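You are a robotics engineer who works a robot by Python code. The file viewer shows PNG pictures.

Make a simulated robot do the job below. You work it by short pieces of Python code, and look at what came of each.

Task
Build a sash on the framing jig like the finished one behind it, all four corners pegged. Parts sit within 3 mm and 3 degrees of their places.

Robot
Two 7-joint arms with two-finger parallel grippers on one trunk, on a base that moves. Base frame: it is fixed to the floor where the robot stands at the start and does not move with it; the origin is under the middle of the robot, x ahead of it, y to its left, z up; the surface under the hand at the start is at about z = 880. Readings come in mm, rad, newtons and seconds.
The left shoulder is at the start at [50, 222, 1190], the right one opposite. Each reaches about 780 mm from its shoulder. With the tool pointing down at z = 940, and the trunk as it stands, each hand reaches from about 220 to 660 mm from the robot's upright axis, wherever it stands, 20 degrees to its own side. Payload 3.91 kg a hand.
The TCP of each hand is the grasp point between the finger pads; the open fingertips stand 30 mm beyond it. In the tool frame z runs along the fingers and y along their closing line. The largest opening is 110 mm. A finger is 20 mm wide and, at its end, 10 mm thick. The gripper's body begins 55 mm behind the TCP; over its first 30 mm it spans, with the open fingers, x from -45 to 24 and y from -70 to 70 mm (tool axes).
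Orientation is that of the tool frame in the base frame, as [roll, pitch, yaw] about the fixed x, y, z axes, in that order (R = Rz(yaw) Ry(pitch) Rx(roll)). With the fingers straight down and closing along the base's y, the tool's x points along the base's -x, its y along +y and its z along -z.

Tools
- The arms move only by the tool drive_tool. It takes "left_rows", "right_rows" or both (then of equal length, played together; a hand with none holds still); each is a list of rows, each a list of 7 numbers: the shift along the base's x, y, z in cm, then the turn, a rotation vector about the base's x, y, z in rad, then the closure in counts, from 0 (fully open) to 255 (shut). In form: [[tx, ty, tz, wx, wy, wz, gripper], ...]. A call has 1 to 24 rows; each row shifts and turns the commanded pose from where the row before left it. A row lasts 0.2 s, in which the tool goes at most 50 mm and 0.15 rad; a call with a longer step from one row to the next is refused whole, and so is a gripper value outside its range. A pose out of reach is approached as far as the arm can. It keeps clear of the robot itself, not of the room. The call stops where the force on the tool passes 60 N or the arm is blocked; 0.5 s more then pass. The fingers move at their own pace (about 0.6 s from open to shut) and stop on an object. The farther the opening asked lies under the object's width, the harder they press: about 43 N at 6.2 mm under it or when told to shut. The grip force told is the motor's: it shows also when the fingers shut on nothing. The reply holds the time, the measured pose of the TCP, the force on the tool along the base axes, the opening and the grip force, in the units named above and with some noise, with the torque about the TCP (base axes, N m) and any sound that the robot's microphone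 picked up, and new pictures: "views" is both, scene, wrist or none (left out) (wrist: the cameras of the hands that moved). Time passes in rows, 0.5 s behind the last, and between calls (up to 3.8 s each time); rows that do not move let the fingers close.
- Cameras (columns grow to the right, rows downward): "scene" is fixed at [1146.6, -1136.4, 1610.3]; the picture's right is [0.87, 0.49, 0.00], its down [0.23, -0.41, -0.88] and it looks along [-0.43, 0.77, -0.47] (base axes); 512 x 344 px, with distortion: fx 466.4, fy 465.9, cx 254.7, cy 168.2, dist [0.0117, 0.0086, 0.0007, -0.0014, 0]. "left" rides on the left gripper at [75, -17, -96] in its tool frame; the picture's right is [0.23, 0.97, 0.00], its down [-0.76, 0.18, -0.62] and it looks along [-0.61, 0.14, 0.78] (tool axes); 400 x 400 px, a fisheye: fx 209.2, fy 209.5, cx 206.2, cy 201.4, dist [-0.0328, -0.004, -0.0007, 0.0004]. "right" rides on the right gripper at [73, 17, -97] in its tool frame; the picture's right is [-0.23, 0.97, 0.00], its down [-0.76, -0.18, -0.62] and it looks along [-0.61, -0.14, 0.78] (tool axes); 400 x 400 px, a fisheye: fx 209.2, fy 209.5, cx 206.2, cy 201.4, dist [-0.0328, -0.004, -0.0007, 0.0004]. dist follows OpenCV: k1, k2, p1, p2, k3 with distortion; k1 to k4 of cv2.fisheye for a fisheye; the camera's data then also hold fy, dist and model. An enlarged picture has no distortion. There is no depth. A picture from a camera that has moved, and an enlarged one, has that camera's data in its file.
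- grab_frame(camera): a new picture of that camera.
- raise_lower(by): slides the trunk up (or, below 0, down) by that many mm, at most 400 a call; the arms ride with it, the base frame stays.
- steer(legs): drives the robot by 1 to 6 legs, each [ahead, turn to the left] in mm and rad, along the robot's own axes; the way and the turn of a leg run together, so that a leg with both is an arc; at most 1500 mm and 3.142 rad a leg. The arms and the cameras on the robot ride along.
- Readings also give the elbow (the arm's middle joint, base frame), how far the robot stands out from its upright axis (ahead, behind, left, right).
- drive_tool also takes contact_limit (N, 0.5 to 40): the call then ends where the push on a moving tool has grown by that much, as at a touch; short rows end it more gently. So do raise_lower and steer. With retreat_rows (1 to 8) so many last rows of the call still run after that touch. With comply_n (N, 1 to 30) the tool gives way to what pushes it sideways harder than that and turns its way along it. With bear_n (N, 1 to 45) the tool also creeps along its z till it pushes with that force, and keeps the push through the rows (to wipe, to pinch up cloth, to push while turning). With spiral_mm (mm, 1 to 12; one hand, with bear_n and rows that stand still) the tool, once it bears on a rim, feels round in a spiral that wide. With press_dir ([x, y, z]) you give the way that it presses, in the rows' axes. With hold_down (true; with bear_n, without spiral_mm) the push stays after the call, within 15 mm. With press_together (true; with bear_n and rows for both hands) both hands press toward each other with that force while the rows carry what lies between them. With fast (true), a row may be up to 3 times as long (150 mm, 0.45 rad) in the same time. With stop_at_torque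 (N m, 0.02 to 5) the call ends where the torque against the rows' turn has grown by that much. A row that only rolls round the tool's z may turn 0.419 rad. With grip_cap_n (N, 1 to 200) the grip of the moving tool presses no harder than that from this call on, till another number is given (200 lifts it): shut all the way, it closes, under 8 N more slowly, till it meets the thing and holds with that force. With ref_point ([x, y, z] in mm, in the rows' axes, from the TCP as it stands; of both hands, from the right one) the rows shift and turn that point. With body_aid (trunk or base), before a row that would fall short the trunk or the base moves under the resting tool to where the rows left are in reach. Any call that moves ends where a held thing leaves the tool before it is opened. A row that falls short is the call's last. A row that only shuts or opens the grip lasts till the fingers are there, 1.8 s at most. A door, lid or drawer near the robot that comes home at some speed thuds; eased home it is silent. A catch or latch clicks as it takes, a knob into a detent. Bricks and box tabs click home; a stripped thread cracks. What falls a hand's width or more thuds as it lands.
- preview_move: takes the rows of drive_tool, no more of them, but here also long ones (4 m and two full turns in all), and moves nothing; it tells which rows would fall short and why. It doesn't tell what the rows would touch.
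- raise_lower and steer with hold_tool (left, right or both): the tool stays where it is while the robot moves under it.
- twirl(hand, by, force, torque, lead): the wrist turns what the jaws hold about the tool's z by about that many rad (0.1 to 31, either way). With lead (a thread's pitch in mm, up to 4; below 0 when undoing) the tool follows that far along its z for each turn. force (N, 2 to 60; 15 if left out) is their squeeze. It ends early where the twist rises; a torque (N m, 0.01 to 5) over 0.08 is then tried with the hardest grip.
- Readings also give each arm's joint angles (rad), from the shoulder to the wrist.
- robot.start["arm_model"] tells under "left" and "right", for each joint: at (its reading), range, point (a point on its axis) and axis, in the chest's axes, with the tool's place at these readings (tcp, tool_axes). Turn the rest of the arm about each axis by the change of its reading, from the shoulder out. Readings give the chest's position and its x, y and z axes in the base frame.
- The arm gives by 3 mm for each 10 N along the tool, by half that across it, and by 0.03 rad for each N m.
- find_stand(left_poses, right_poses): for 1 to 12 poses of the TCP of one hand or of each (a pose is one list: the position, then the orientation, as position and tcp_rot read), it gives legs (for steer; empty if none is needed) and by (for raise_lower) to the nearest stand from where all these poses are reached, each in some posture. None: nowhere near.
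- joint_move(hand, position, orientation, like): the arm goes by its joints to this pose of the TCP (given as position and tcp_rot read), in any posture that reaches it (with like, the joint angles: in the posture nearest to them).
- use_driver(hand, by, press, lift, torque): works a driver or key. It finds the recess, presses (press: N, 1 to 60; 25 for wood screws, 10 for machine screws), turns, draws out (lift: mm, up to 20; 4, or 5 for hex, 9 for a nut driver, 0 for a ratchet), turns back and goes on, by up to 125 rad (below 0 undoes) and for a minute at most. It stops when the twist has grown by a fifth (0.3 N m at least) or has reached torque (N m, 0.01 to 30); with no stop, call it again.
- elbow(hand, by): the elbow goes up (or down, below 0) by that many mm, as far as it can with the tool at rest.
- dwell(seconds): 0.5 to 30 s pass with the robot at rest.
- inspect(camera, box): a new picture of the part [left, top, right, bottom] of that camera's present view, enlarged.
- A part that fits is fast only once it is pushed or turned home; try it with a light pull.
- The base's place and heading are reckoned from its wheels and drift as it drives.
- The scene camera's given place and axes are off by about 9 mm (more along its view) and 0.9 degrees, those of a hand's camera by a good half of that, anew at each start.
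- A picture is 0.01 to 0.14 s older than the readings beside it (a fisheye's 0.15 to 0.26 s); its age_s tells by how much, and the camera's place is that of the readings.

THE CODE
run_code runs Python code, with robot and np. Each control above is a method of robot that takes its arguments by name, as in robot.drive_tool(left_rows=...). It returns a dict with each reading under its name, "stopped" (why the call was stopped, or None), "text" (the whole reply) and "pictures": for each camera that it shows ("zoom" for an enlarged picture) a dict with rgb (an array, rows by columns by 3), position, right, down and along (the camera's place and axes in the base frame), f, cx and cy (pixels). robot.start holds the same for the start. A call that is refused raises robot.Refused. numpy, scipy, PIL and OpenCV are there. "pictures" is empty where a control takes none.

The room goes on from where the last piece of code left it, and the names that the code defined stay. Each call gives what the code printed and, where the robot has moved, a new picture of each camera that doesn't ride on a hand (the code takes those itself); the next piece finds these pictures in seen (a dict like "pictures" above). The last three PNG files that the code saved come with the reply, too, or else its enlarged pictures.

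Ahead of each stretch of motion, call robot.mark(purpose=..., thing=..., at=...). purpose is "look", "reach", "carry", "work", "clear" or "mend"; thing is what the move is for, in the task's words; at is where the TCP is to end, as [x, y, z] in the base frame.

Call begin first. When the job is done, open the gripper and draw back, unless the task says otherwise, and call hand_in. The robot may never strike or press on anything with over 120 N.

Request:
begin()

```text
The code runs in /workdir/runs/start0.
time_s: 0.0
left_position: [323.9, 240.9, 1182.1]
left_tcp_rot: [3.142, 0.0, 3.141]
left_ft_force: [0.0, 0.0, -0.8]
left_moment: [0.01, -0.02, -0.01]
left_opening: 110.0
left_finger_force: 0.1
left_joint angles: [-0.244, 2.279, 0.663, 2.086, 2.32, -1.487, 0.812]
left_elbow: [116.9, 441.2, 1381.9]
right_position: [399.9, -47.9, 1183.3]
right_tcp_rot: [-3.141, 0.0, 3.141]
right_ft_force: [-0.4, -0.3, -0.3]
right_moment: [0.02, 0.01, -0.02]
right_opening: 110.3
right_finger_force: 0.1
right_joint angles: [1.922, 0.37, -1.4, 1.623, -1.216, 1.838, -1.812]
right_elbow: [315.5, -313.9, 1289.5]
trunk travel left (down, up): [-432.0, 51.0]
robot x, y, heading: [1.1, -1.4, 0.001]
stands out: [445.0, 293.0, 514.0, 373.0]
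chest position: [0.9, -0.3, 1189.6]
chest axes: [[1.0, 0.0, 0.0], [0.0, 1.0, 0.0], [0.0, 0.0, 1.0]]
at 0 s; pictures: scene
```

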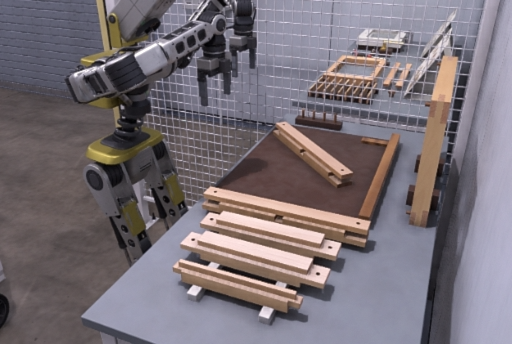

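```python
from PIL import Image
import cv2, json
def save(p,name,s=1):
    im=Image.fromarray(p['rgb'] if isinstance(p,dict) else p)
    if s!=1: im=im.resize((int(im.width*s),int(im.height*s)),Image.LANCZOS)
    im.save(name)
print(robot.start.keys())
print(robot.start['arm_model'])
S=robot.grab_frame(camera='scene'); print(S['text']); 
print({k:(v if k!='rgb' else v.shape) for k,v in S['pictures']['scene'].items()})
L=robot.grab_frame(camera='left'); R=robot.grab_frame(camera='right')
print({k:(v if k!='rgb' else v.shape) for k,v in L['pictures']['left'].items()})
save(S['pictures']['scene'],'s.png',2.5); save(L['pictures']['left'],'l.png',2.5); save(R['pictures']['right'],'r.png',2.5)
```

```text
dict_keys(['stopped', 'text', 'time_s', 'left_position', 'left_tcp_rot', 'left_ft_force', 'left_moment', 'left_opening', 'left_finger_force', 'left_joint angles', 'left_elbow', 'right_position', 'right_tcp_rot', 'right_ft_force', 'right_moment', 'right_opening', 'right_finger_force', 'right_joint angles', 'right_elbow', 'trunk travel left (down, up)', 'robot x, y, heading', 'stands out', 'chest position', 'chest axes', 'pictures', 'arm_model'])
{'left': {'at': [-0.24522, 2.27957, 0.66323, 2.08602, 2.31972, -1.48702, 0.8121], 'range': [[-1.15192, 2.96706], [-0.40143, 2.56563], [-2.56563, 2.56563], [0.03491, 2.51327], [-2.86234, 2.86234], [-2.00713, 2.00713], [-3.00197, 3.00197]], 'point': [[50.0, 157.8, 0.0], [50.0, 222.2, 0.0], [64.1, 290.0, 56.4], [114.6, 440.1, 193.2], [189.2, 382.8, 199.1], [323.6, 241.2, 182.8], [323.6, 241.2, 127.8]], 'axis': [[0.0, -1.0, 0.0], [0.9701, 0.0, -0.2427], [-0.158, -0.7591, -0.6315], [0.452, 0.513, -0.7298], [-0.6861, 0.7228, 0.0831], [-0.7253, -0.6884, -0.0001], [-0.0005, 0.0004, 1.0]], 'slides': [False, False, False, False, False, False, False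], 'tcp': [323.7, 241.2, -7.2], 'tool_axes': [[-1.0, -0.0006, -0.0005], [-0.0006, 1.0, -0.0004], [0.0005, -0.0004, -1.0]]}, 'right': {'at': [1.92091, 0.37071, -1.39993, 1.62403, -1.21719, 1.83783, -1.812], 'range': [[-1.15192, 2.96706], [-0.40143, 2.56563], [-2.56563, 2.56563], [0.03491, 2.51327], [-2.86234, 2.86234], [-2.00713, 2.00713], [-3.00197, 3.00197]], 'point': [[50.0, -157.8, 0.0], [50.0, -222.2, 0.0], [128.2, -254.6, 28.5], [316.1, -311.7, 100.8], [355.1, -231.6, 131.9], [400.1, -48.2, 183.7], [400.2, -48.2, 128.7]], 'axis': [[0.0, -1.0, 0.0], [0.343, 0.0, -0.9393], [0.8755, -0.3622, 0.3197], [-0.3959, -0.1585, 0.9045], [0.2301, 0.9365, 0.2648], [-0.9711, 0.2387, -0.0003], [0.0006, 0.0008, -1.0]], 'slides': [False, False, False, False, False, False, False], 'tcp': [400.2, -48.1, -6.3], 'tool_axes': [[-1.0, -0.0002, -0.0006], [-0.0002, 1.0, 0.0008], [0.0006, 0.0008, -1.0]]}}
taken
{'position': array([ 1146.6, -1136.4,  1610.3]), 'right': array([0.8726, 0.4884, 0.    ]), 'down': array([ 0.2316, -0.4137, -0.8805]), 'along': array([-0.43  ,  0.7683, -0.4741]), 'f': 466.4, 'cx': 254.7, 'cy': 168.2, 'fy': 465.9, 'dist': array([ 0.0117,  0.0086,  0.0007, -0.0014,  0.    ]), 'model': 'radial', 'age_s': 0.03, 'rgb': (344, 512, 3)}
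{'position': array([ 248.9,  223.6, 1277.1]), 'right': array([-2.280e-01,  9.736e-01, -4.000e-04]), 'down': array([0.7598, 0.1782, 0.6253]), 'along': array([ 0.6089,  0.1424, -0.7804]), 'f': 209.2, 'cx': 206.2, 'cy': 201.4, 'fy': 209.5, 'dist': array([-0.0328, -0.004 , -0.0007,  0.0004]), 'model': 'fisheye', 'age_s': 0.183, 'rgb': (400, 400, 3)}
at 0 s; pictures: s.png, l.png, r.png
```

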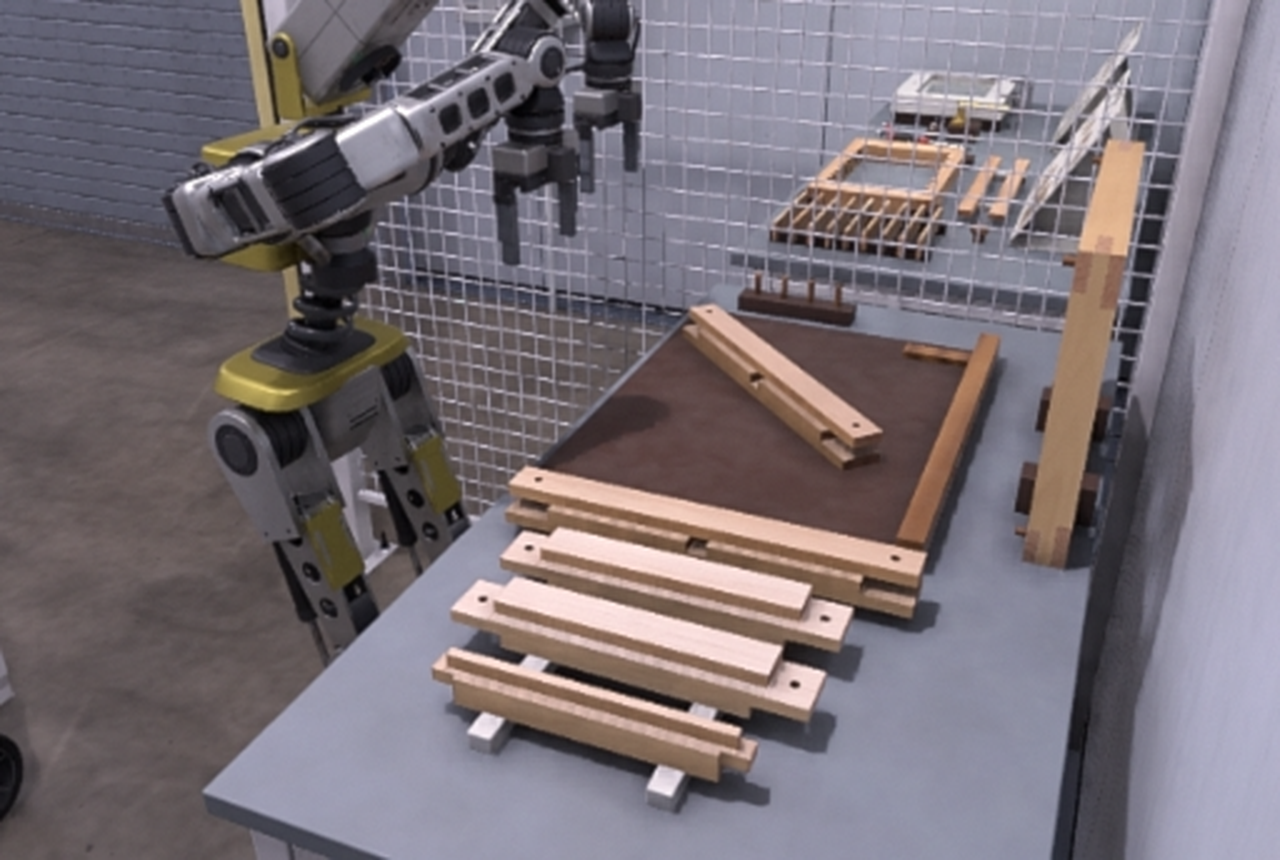

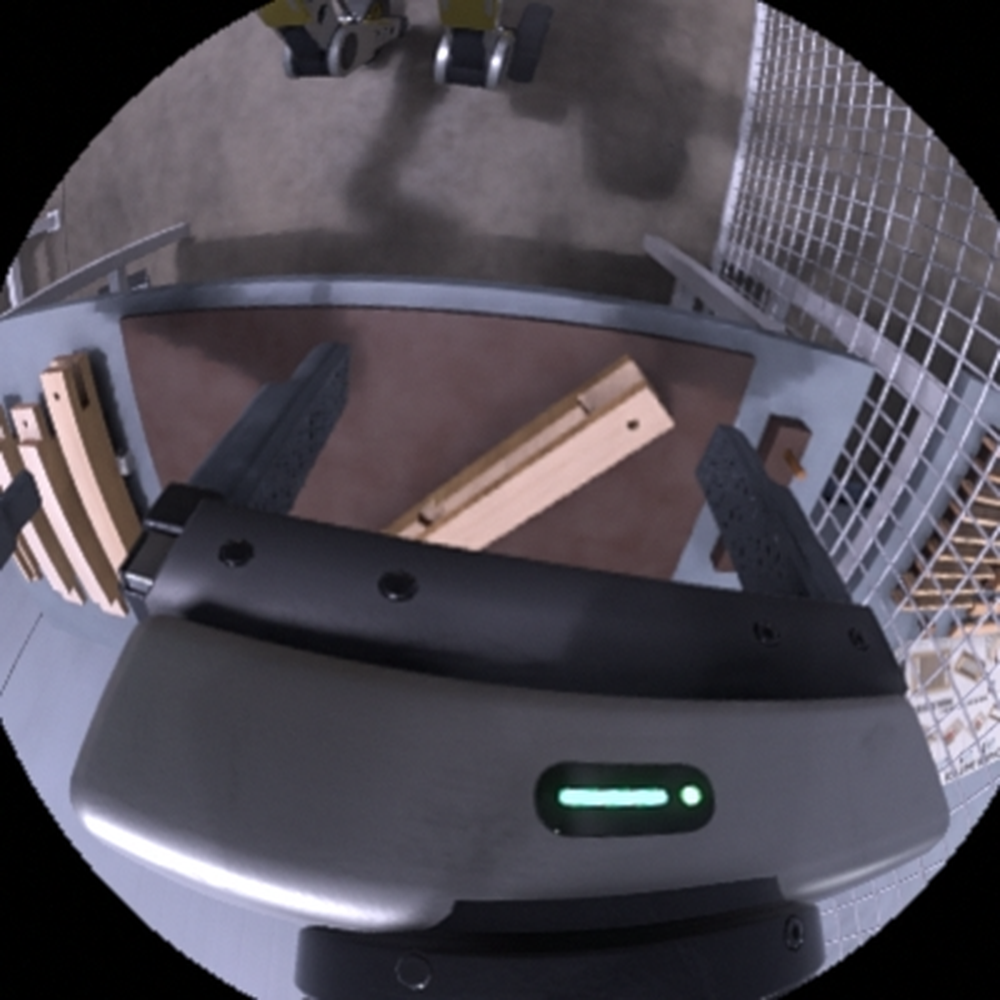

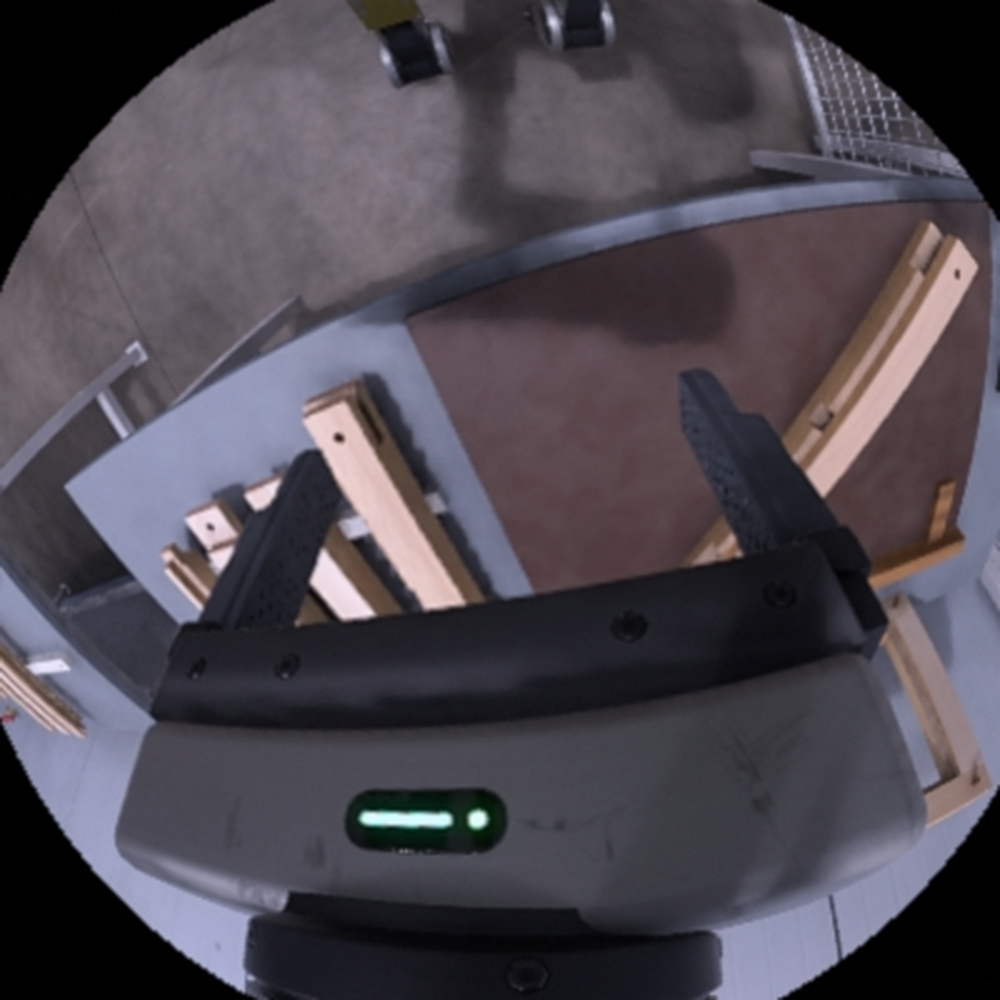

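```python
Z={}
def zoom(name,cam,box):
    r=robot.inspect(camera=cam,box=box); p=r['pictures']['zoom']; Z[name]=p
    save(p,name+'.png', max(1,1000/p['rgb'].shape[1])); return p
p=zoom('z1','scene',[165,180,385,330]); print({k:(v if k!='rgb' else v.shape) for k,v in p.items()})
p=zoom('z2','scene',[260,100,410,200])
p=zoom('z3','scene',[360,45,510,240])
```

```text
{'position': array([ 1146.6, -1136.4,  1610.3]), 'right': array([0.8726, 0.4884, 0.    ]), 'down': array([ 0.2316, -0.4137, -0.8805]), 'along': array([-0.43  ,  0.7683, -0.4741]), 'f': 1075.9, 'cx': 208.9, 'cy': -27.2, 'age_s': 0.03, 'rgb': (346, 512, 3)}
at 0 s; pictures: z1.png, z2.png, z3.png
```

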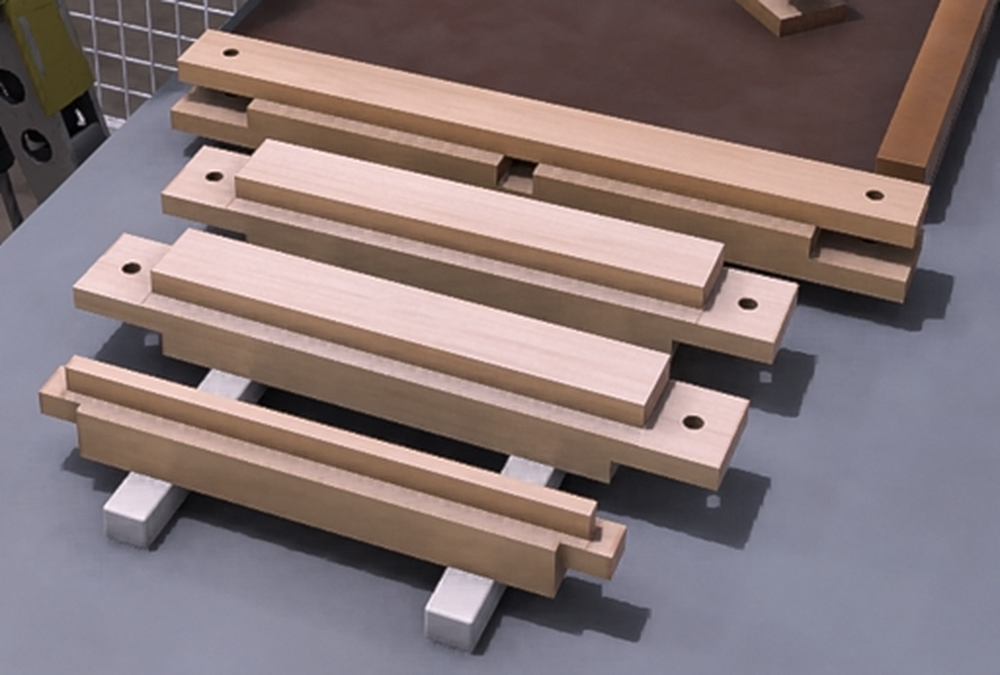

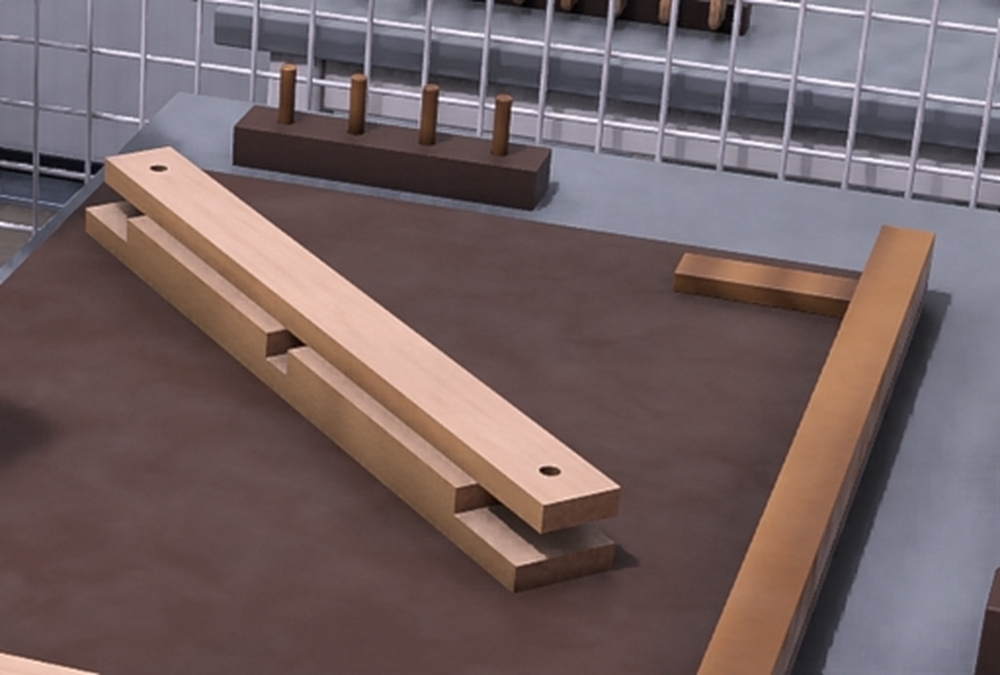

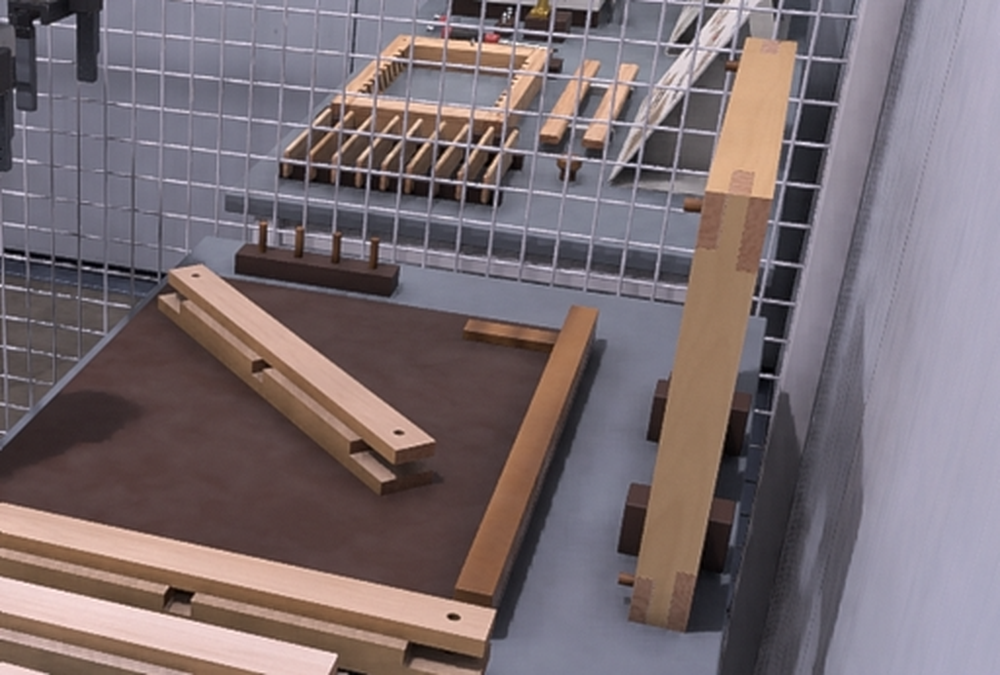

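```python
p=zoom('z4','right',[320,180,400,350]); print({k:(v if k!='rgb' else v.shape) for k,v in p.items()})
p=zoom('z5','right',[50,130,210,270])
p=zoom('z6','right',[260,70,400,250])
```

```text
{'position': array([ 327. ,  -30.7, 1280.4]), 'right': array([2.271e-01, 9.739e-01, 3.000e-04]), 'down': array([ 0.7613, -0.1776,  0.6236]), 'along': array([ 0.6074, -0.1415, -0.7817]), 'f': 173.7, 'cx': 27.3, 'cy': 27.3, 'age_s': 0.225, 'rgb': (400, 400, 3)}
at 0 s; pictures: z4.png, z5.png, z6.png
```

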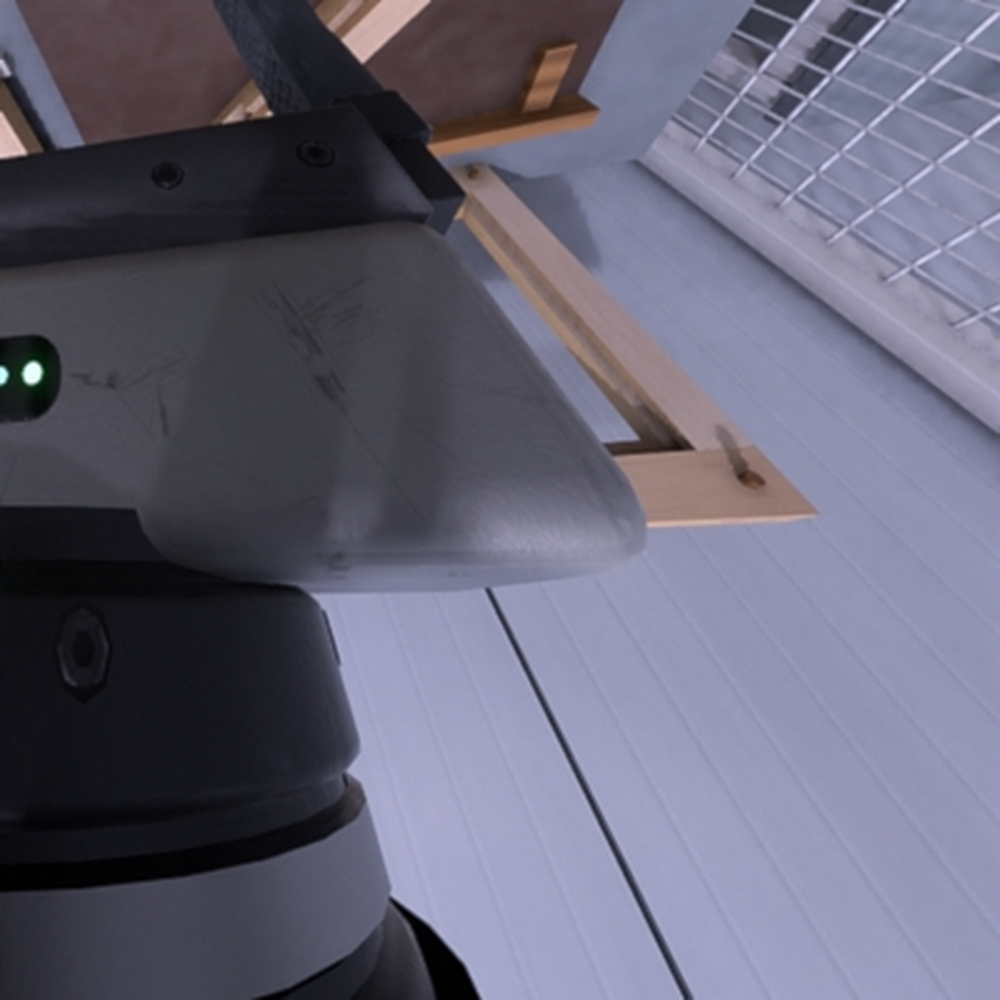

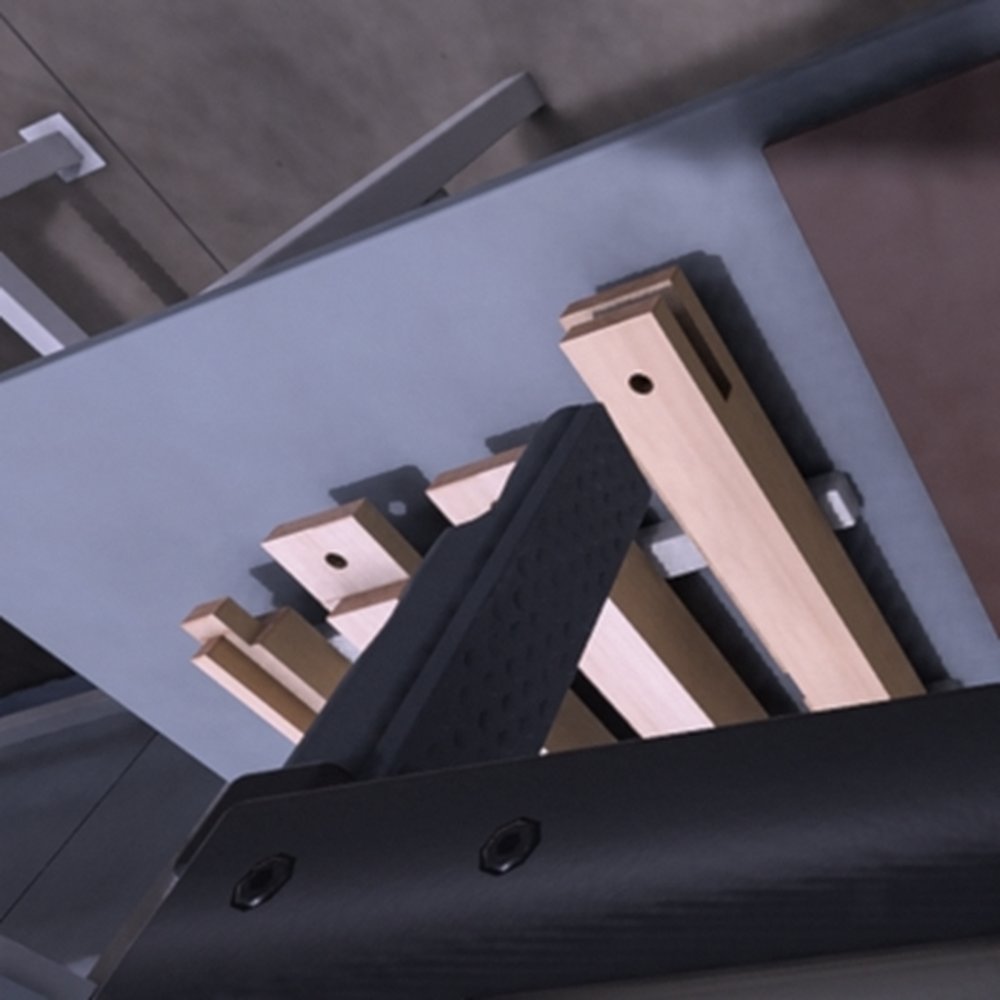

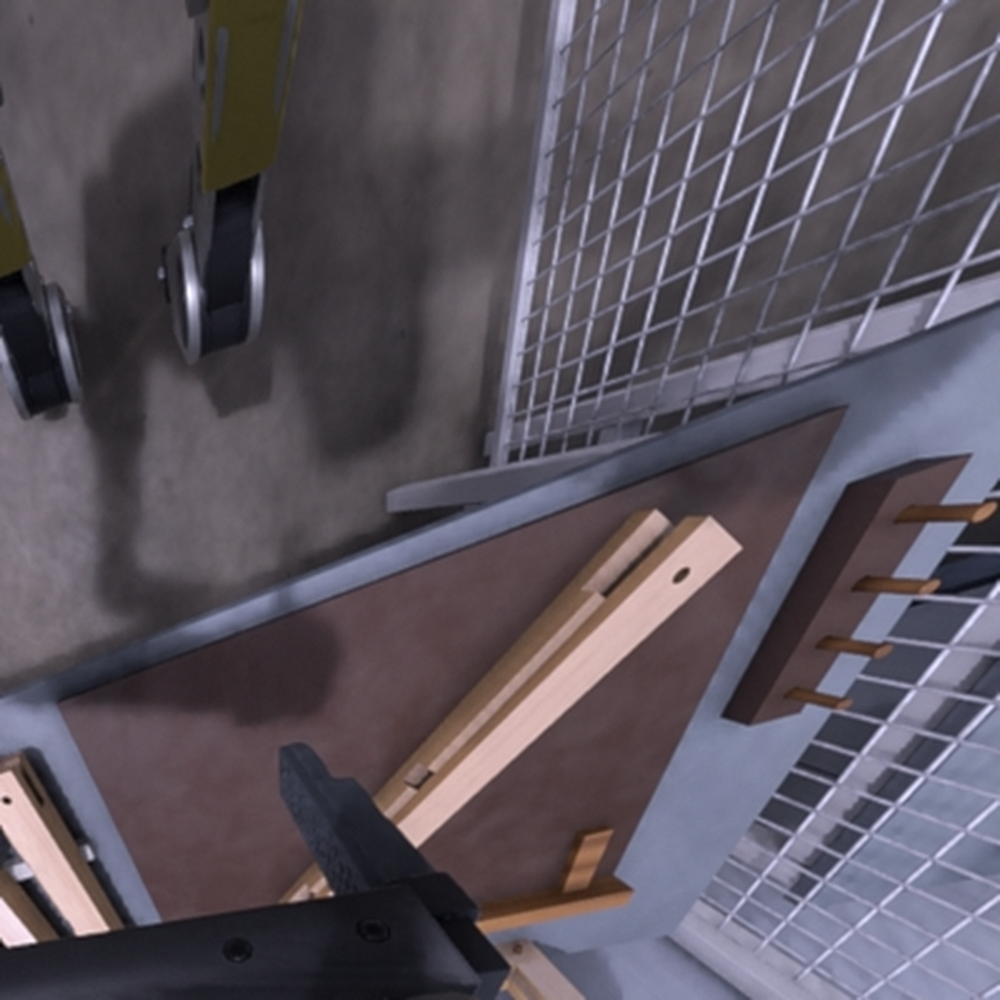

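```python
p=zoom('z7','left',[140,110,290,240]); print({k:(v if k!='rgb' else v.shape) for k,v in p.items()})
p=zoom('z8','left',[260,130,360,240])
p=zoom('z9','left',[0,110,100,260])
```

```text
{'position': array([ 248.9,  223.6, 1277.1]), 'right': array([-2.280e-01,  9.736e-01, -4.000e-04]), 'down': array([0.7598, 0.1782, 0.6253]), 'along': array([ 0.6089,  0.1424, -0.7804]), 'f': 489.2, 'cx': 173.6, 'cy': 274.4, 'age_s': 0.183, 'rgb': (400, 400, 3)}
at 0 s; pictures: z7.png, z8.png, z9.png
```

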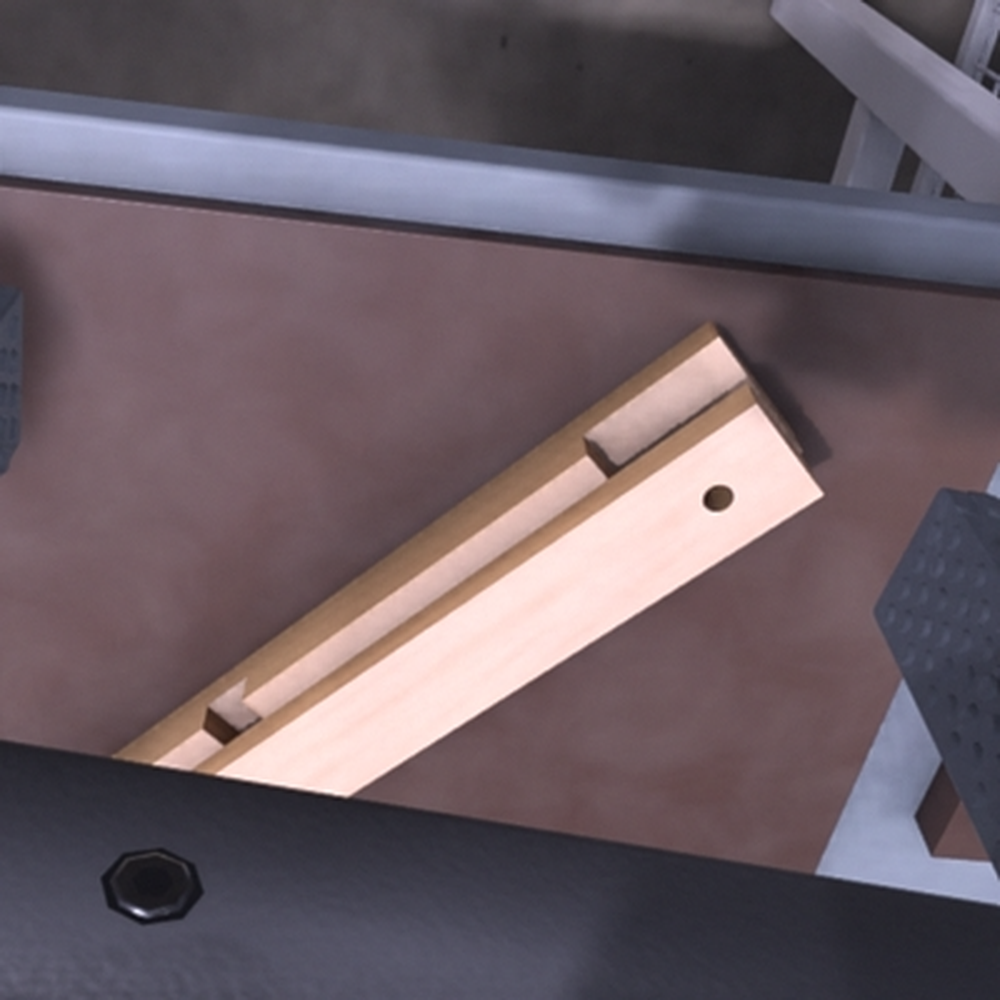

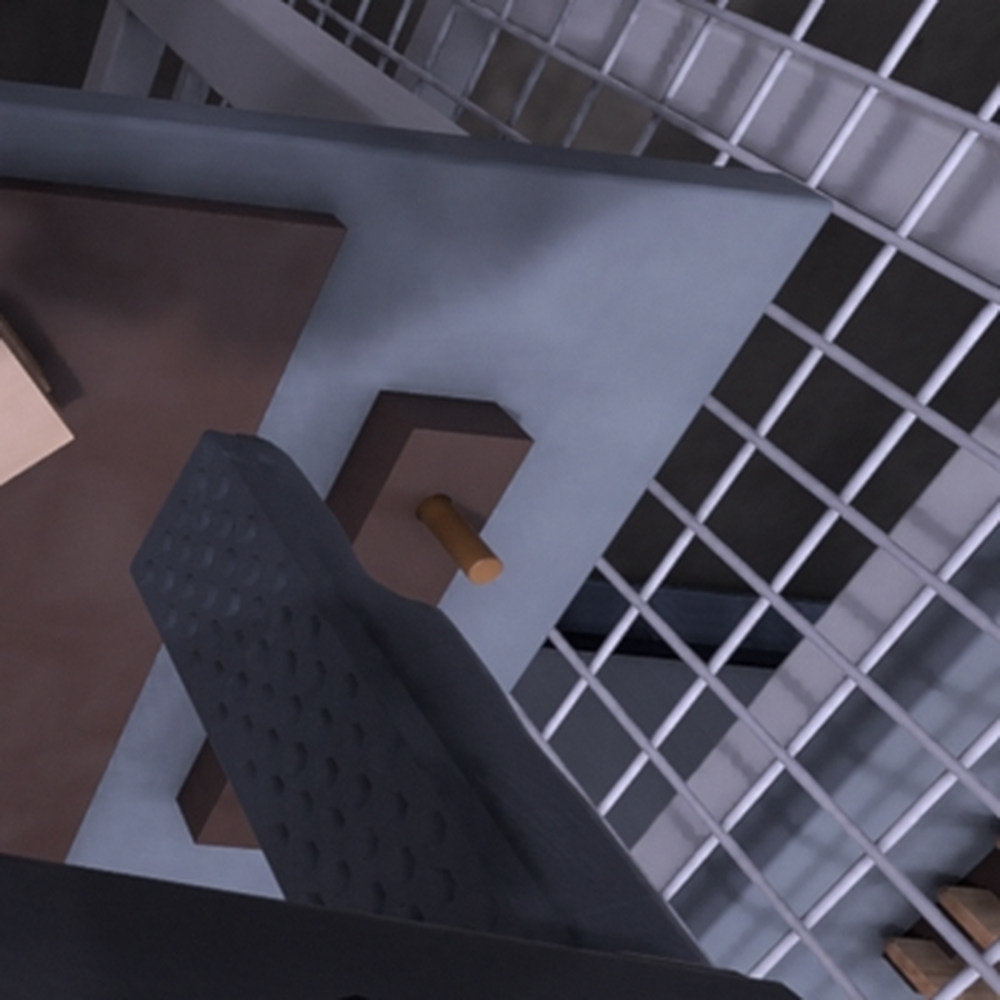

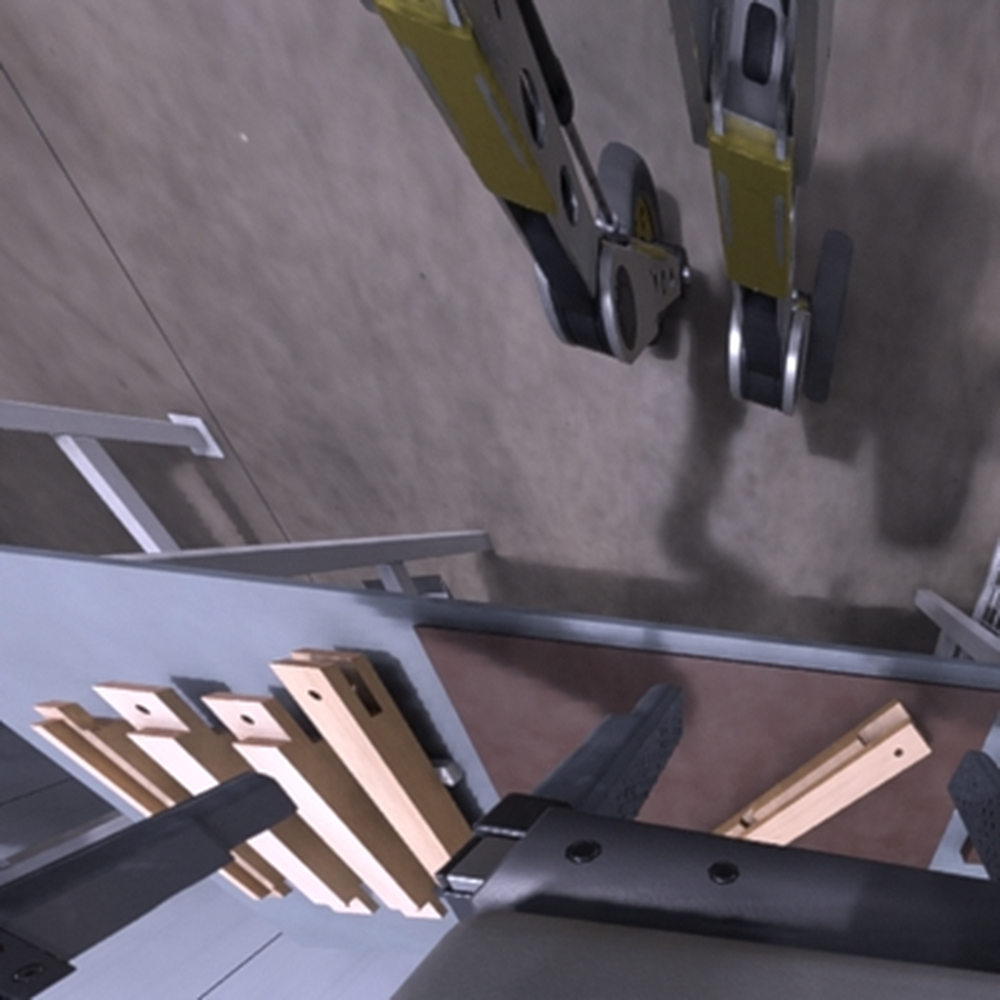

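```python
from scipy.spatial.transform import Rotation as Rot
def camR(p): return np.array([p['right'],p['down'],p['along']]).T
def ray(p,u,v):
    if p.get('model')=='fisheye':
        K=np.array([[p['f'],0,p['cx']],[0,p['fy'],p['cy']],[0,0,1]])
        n=cv2.fisheye.undistortPoints(np.array([[[u,v]]],float),K,np.array(p['dist']))[0,0]
    elif p.get('model')=='radial':
        K=np.array([[p['f'],0,p['cx']],[0,p['fy'],p['cy']],[0,0,1]])
        n=cv2.undistortPoints(np.array([[[u,v]]],float),K,np.array(p['dist']))[0,0]
    else: n=np.array([(u-p['cx'])/p['f'],(v-p['cy'])/p['f']])
    d=camR(p)@np.array([n[0],n[1],1.]); return np.array(p['position'],float), d/np.linalg.norm(d)
def onz(p,u,v,z):
    o,d=ray(p,u,v); return o+d*(z-o[2])/d[2]
def proj(p,X):
    X=np.atleast_2d(X); c=(X-p['position'])@camR(p)
    return np.c_[p['cx']+p['f']*c[:,0]/c[:,2],p['cy']+p['f']*c[:,1]/c[:,2]]
def mosaic(cam,box,tile,F):
    l,t,r,b=box; tw,th=tile
    nx=max(1,int(np.ceil((r-l-tw)/(tw*0.85)))+1); ny=max(1,int(np.ceil((b-t-th)/(th*0.85)))+1)
    ps=[]
    for y in np.linspace(t,b-th,ny):
        for x in np.linspace(l,r-tw,nx):
            ps.append(robot.inspect(camera=cam,box=[int(x),int(y),int(x)+tw,int(y)+th])['pictures']['zoom'])
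    x0=min((0-p['cx'])/p['f'] for p in ps); x1=max((p['rgb'].shape[1]-p['cx'])/p['f'] for p in ps)
    y0=min((0-p['cy'])/p['f'] for p in ps); y1=max((p['rgb'].shape[0]-p['cy'])/p['f'] for p in ps)
    W=int((x1-x0)*F);H=int((y1-y0)*F); cx=-x0*F; cy=-y0*F
    acc=np.zeros((H,W,3),np.float32); w=np.zeros((H,W),np.float32)
    for p in ps:
        s=F/p['f']; M=np.array([[s,0,cx-s*p['cx']],[0,s,cy-s*p['cy']]])
        h_,w_=p['rgb'].shape[:2]
        m=np.outer(np.minimum(np.arange(h_),np.arange(h_)[::-1]).clip(0,30),np.minimum(np.arange(w_),np.arange(w_)[::-1]).clip(0,30)).astype(np.float32)
        mm=cv2.warpAffine(m,M,(W,H)); acc+=cv2.warpAffine(p['rgb'].astype(np.float32),M,(W,H),flags=cv2.INTER_CUBIC,borderMode=cv2.BORDER_REPLICATE)*mm[...,None]; w+=mm
    q={k:np.mean([p[k] for p in ps],0) for k in ('position','right','down','along')}
    q.update(f=F,cx=cx,cy=cy,rgb=(acc/np.maximum(w,1e-6)[...,None]).clip(0,255).astype(np.uint8)); return q
def crop(p,box,name,s=None,pts=None,step=None,lines=None):
    l,t,r,b=[int(v) for v in box]
    if s is None: s=max(1,min(1200//(r-l),1200//(b-t)))
    M=np.array([[s,0,-l*s+ (s-1)/2],[0,s,-t*s+(s-1)/2]],float)
    im=cv2.warpAffine(p['rgb'],M,(int((r-l)*s),int((b-t)*s)),flags=cv2.INTER_CUBIC)
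    f=lambda q:(int(round((q[0]-l)*s+(s-1)/2)),int(round((q[1]-t)*s+(s-1)/2)))
    step=step or (100 if r-l>500 else 50 if r-l>250 else 20)
    for x in range((l//step+1)*step,r,step):
        X=f((x,0))[0]; cv2.line(im,(X,0),(X,10),(0,255,0),1); cv2.putText(im,str(x),(X-15,24),0,0.45,(0,255,0),1)
    for y in range((t//step+1)*step,b,step):
        Y=f((0,y))[1]; cv2.line(im,(0,Y),(10,Y),(0,255,0),1); cv2.putText(im,str(y),(12,Y+4),0,0.45,(0,255,0),1)
    if pts is not None:
        for q in pts: cv2.drawMarker(im,f(q),(0,255,255),cv2.MARKER_CROSS,9,1)
    if lines is not None:
        for a,c in lines:
            if np.abs(np.r_[a,c]).max()<2e4: cv2.line(im,f(a),f(c),(0,255,255),1,cv2.LINE_AA)
    Image.fromarray(im).save(name)
M0=mosaic('scene',[70,40,490,344],(85,57),2800.)
print(M0['rgb'].shape,M0['cx'],M0['cy'])
crop(M0,[0,0,M0['rgb'].shape[1],M0['rgb'].shape[0]],'m0.png',s=0.6)
```

```text
(1827, 2515, 3) 1104.480781482268 771.238386786744
at 0 s; pictures: m0.png
```

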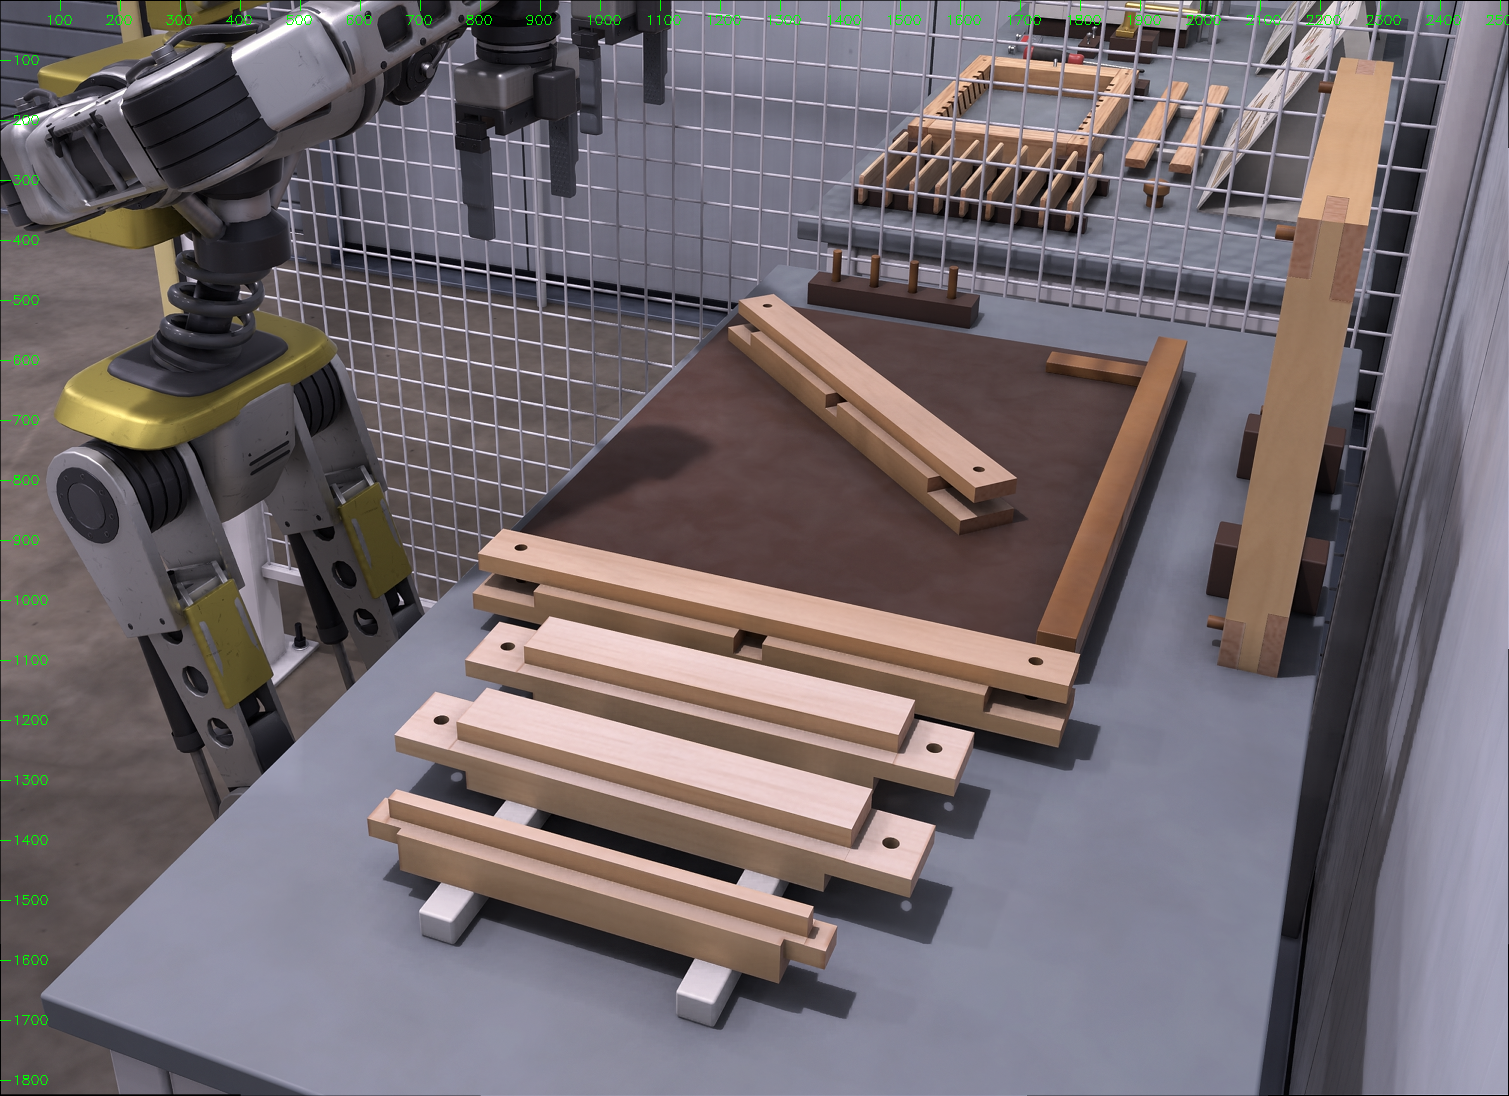

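```python
crop(M0,[580,860,1060,1340],'a.png',s=2.5,step=20)
crop(M0,[1340,1020,1820,1520],'b.png',s=2.5,step=20)
crop(M0,[1180,400,1720,900],'c.png',s=2.4,step=20)
```

```text
at 0 s; pictures: a.png, b.png, c.png
```

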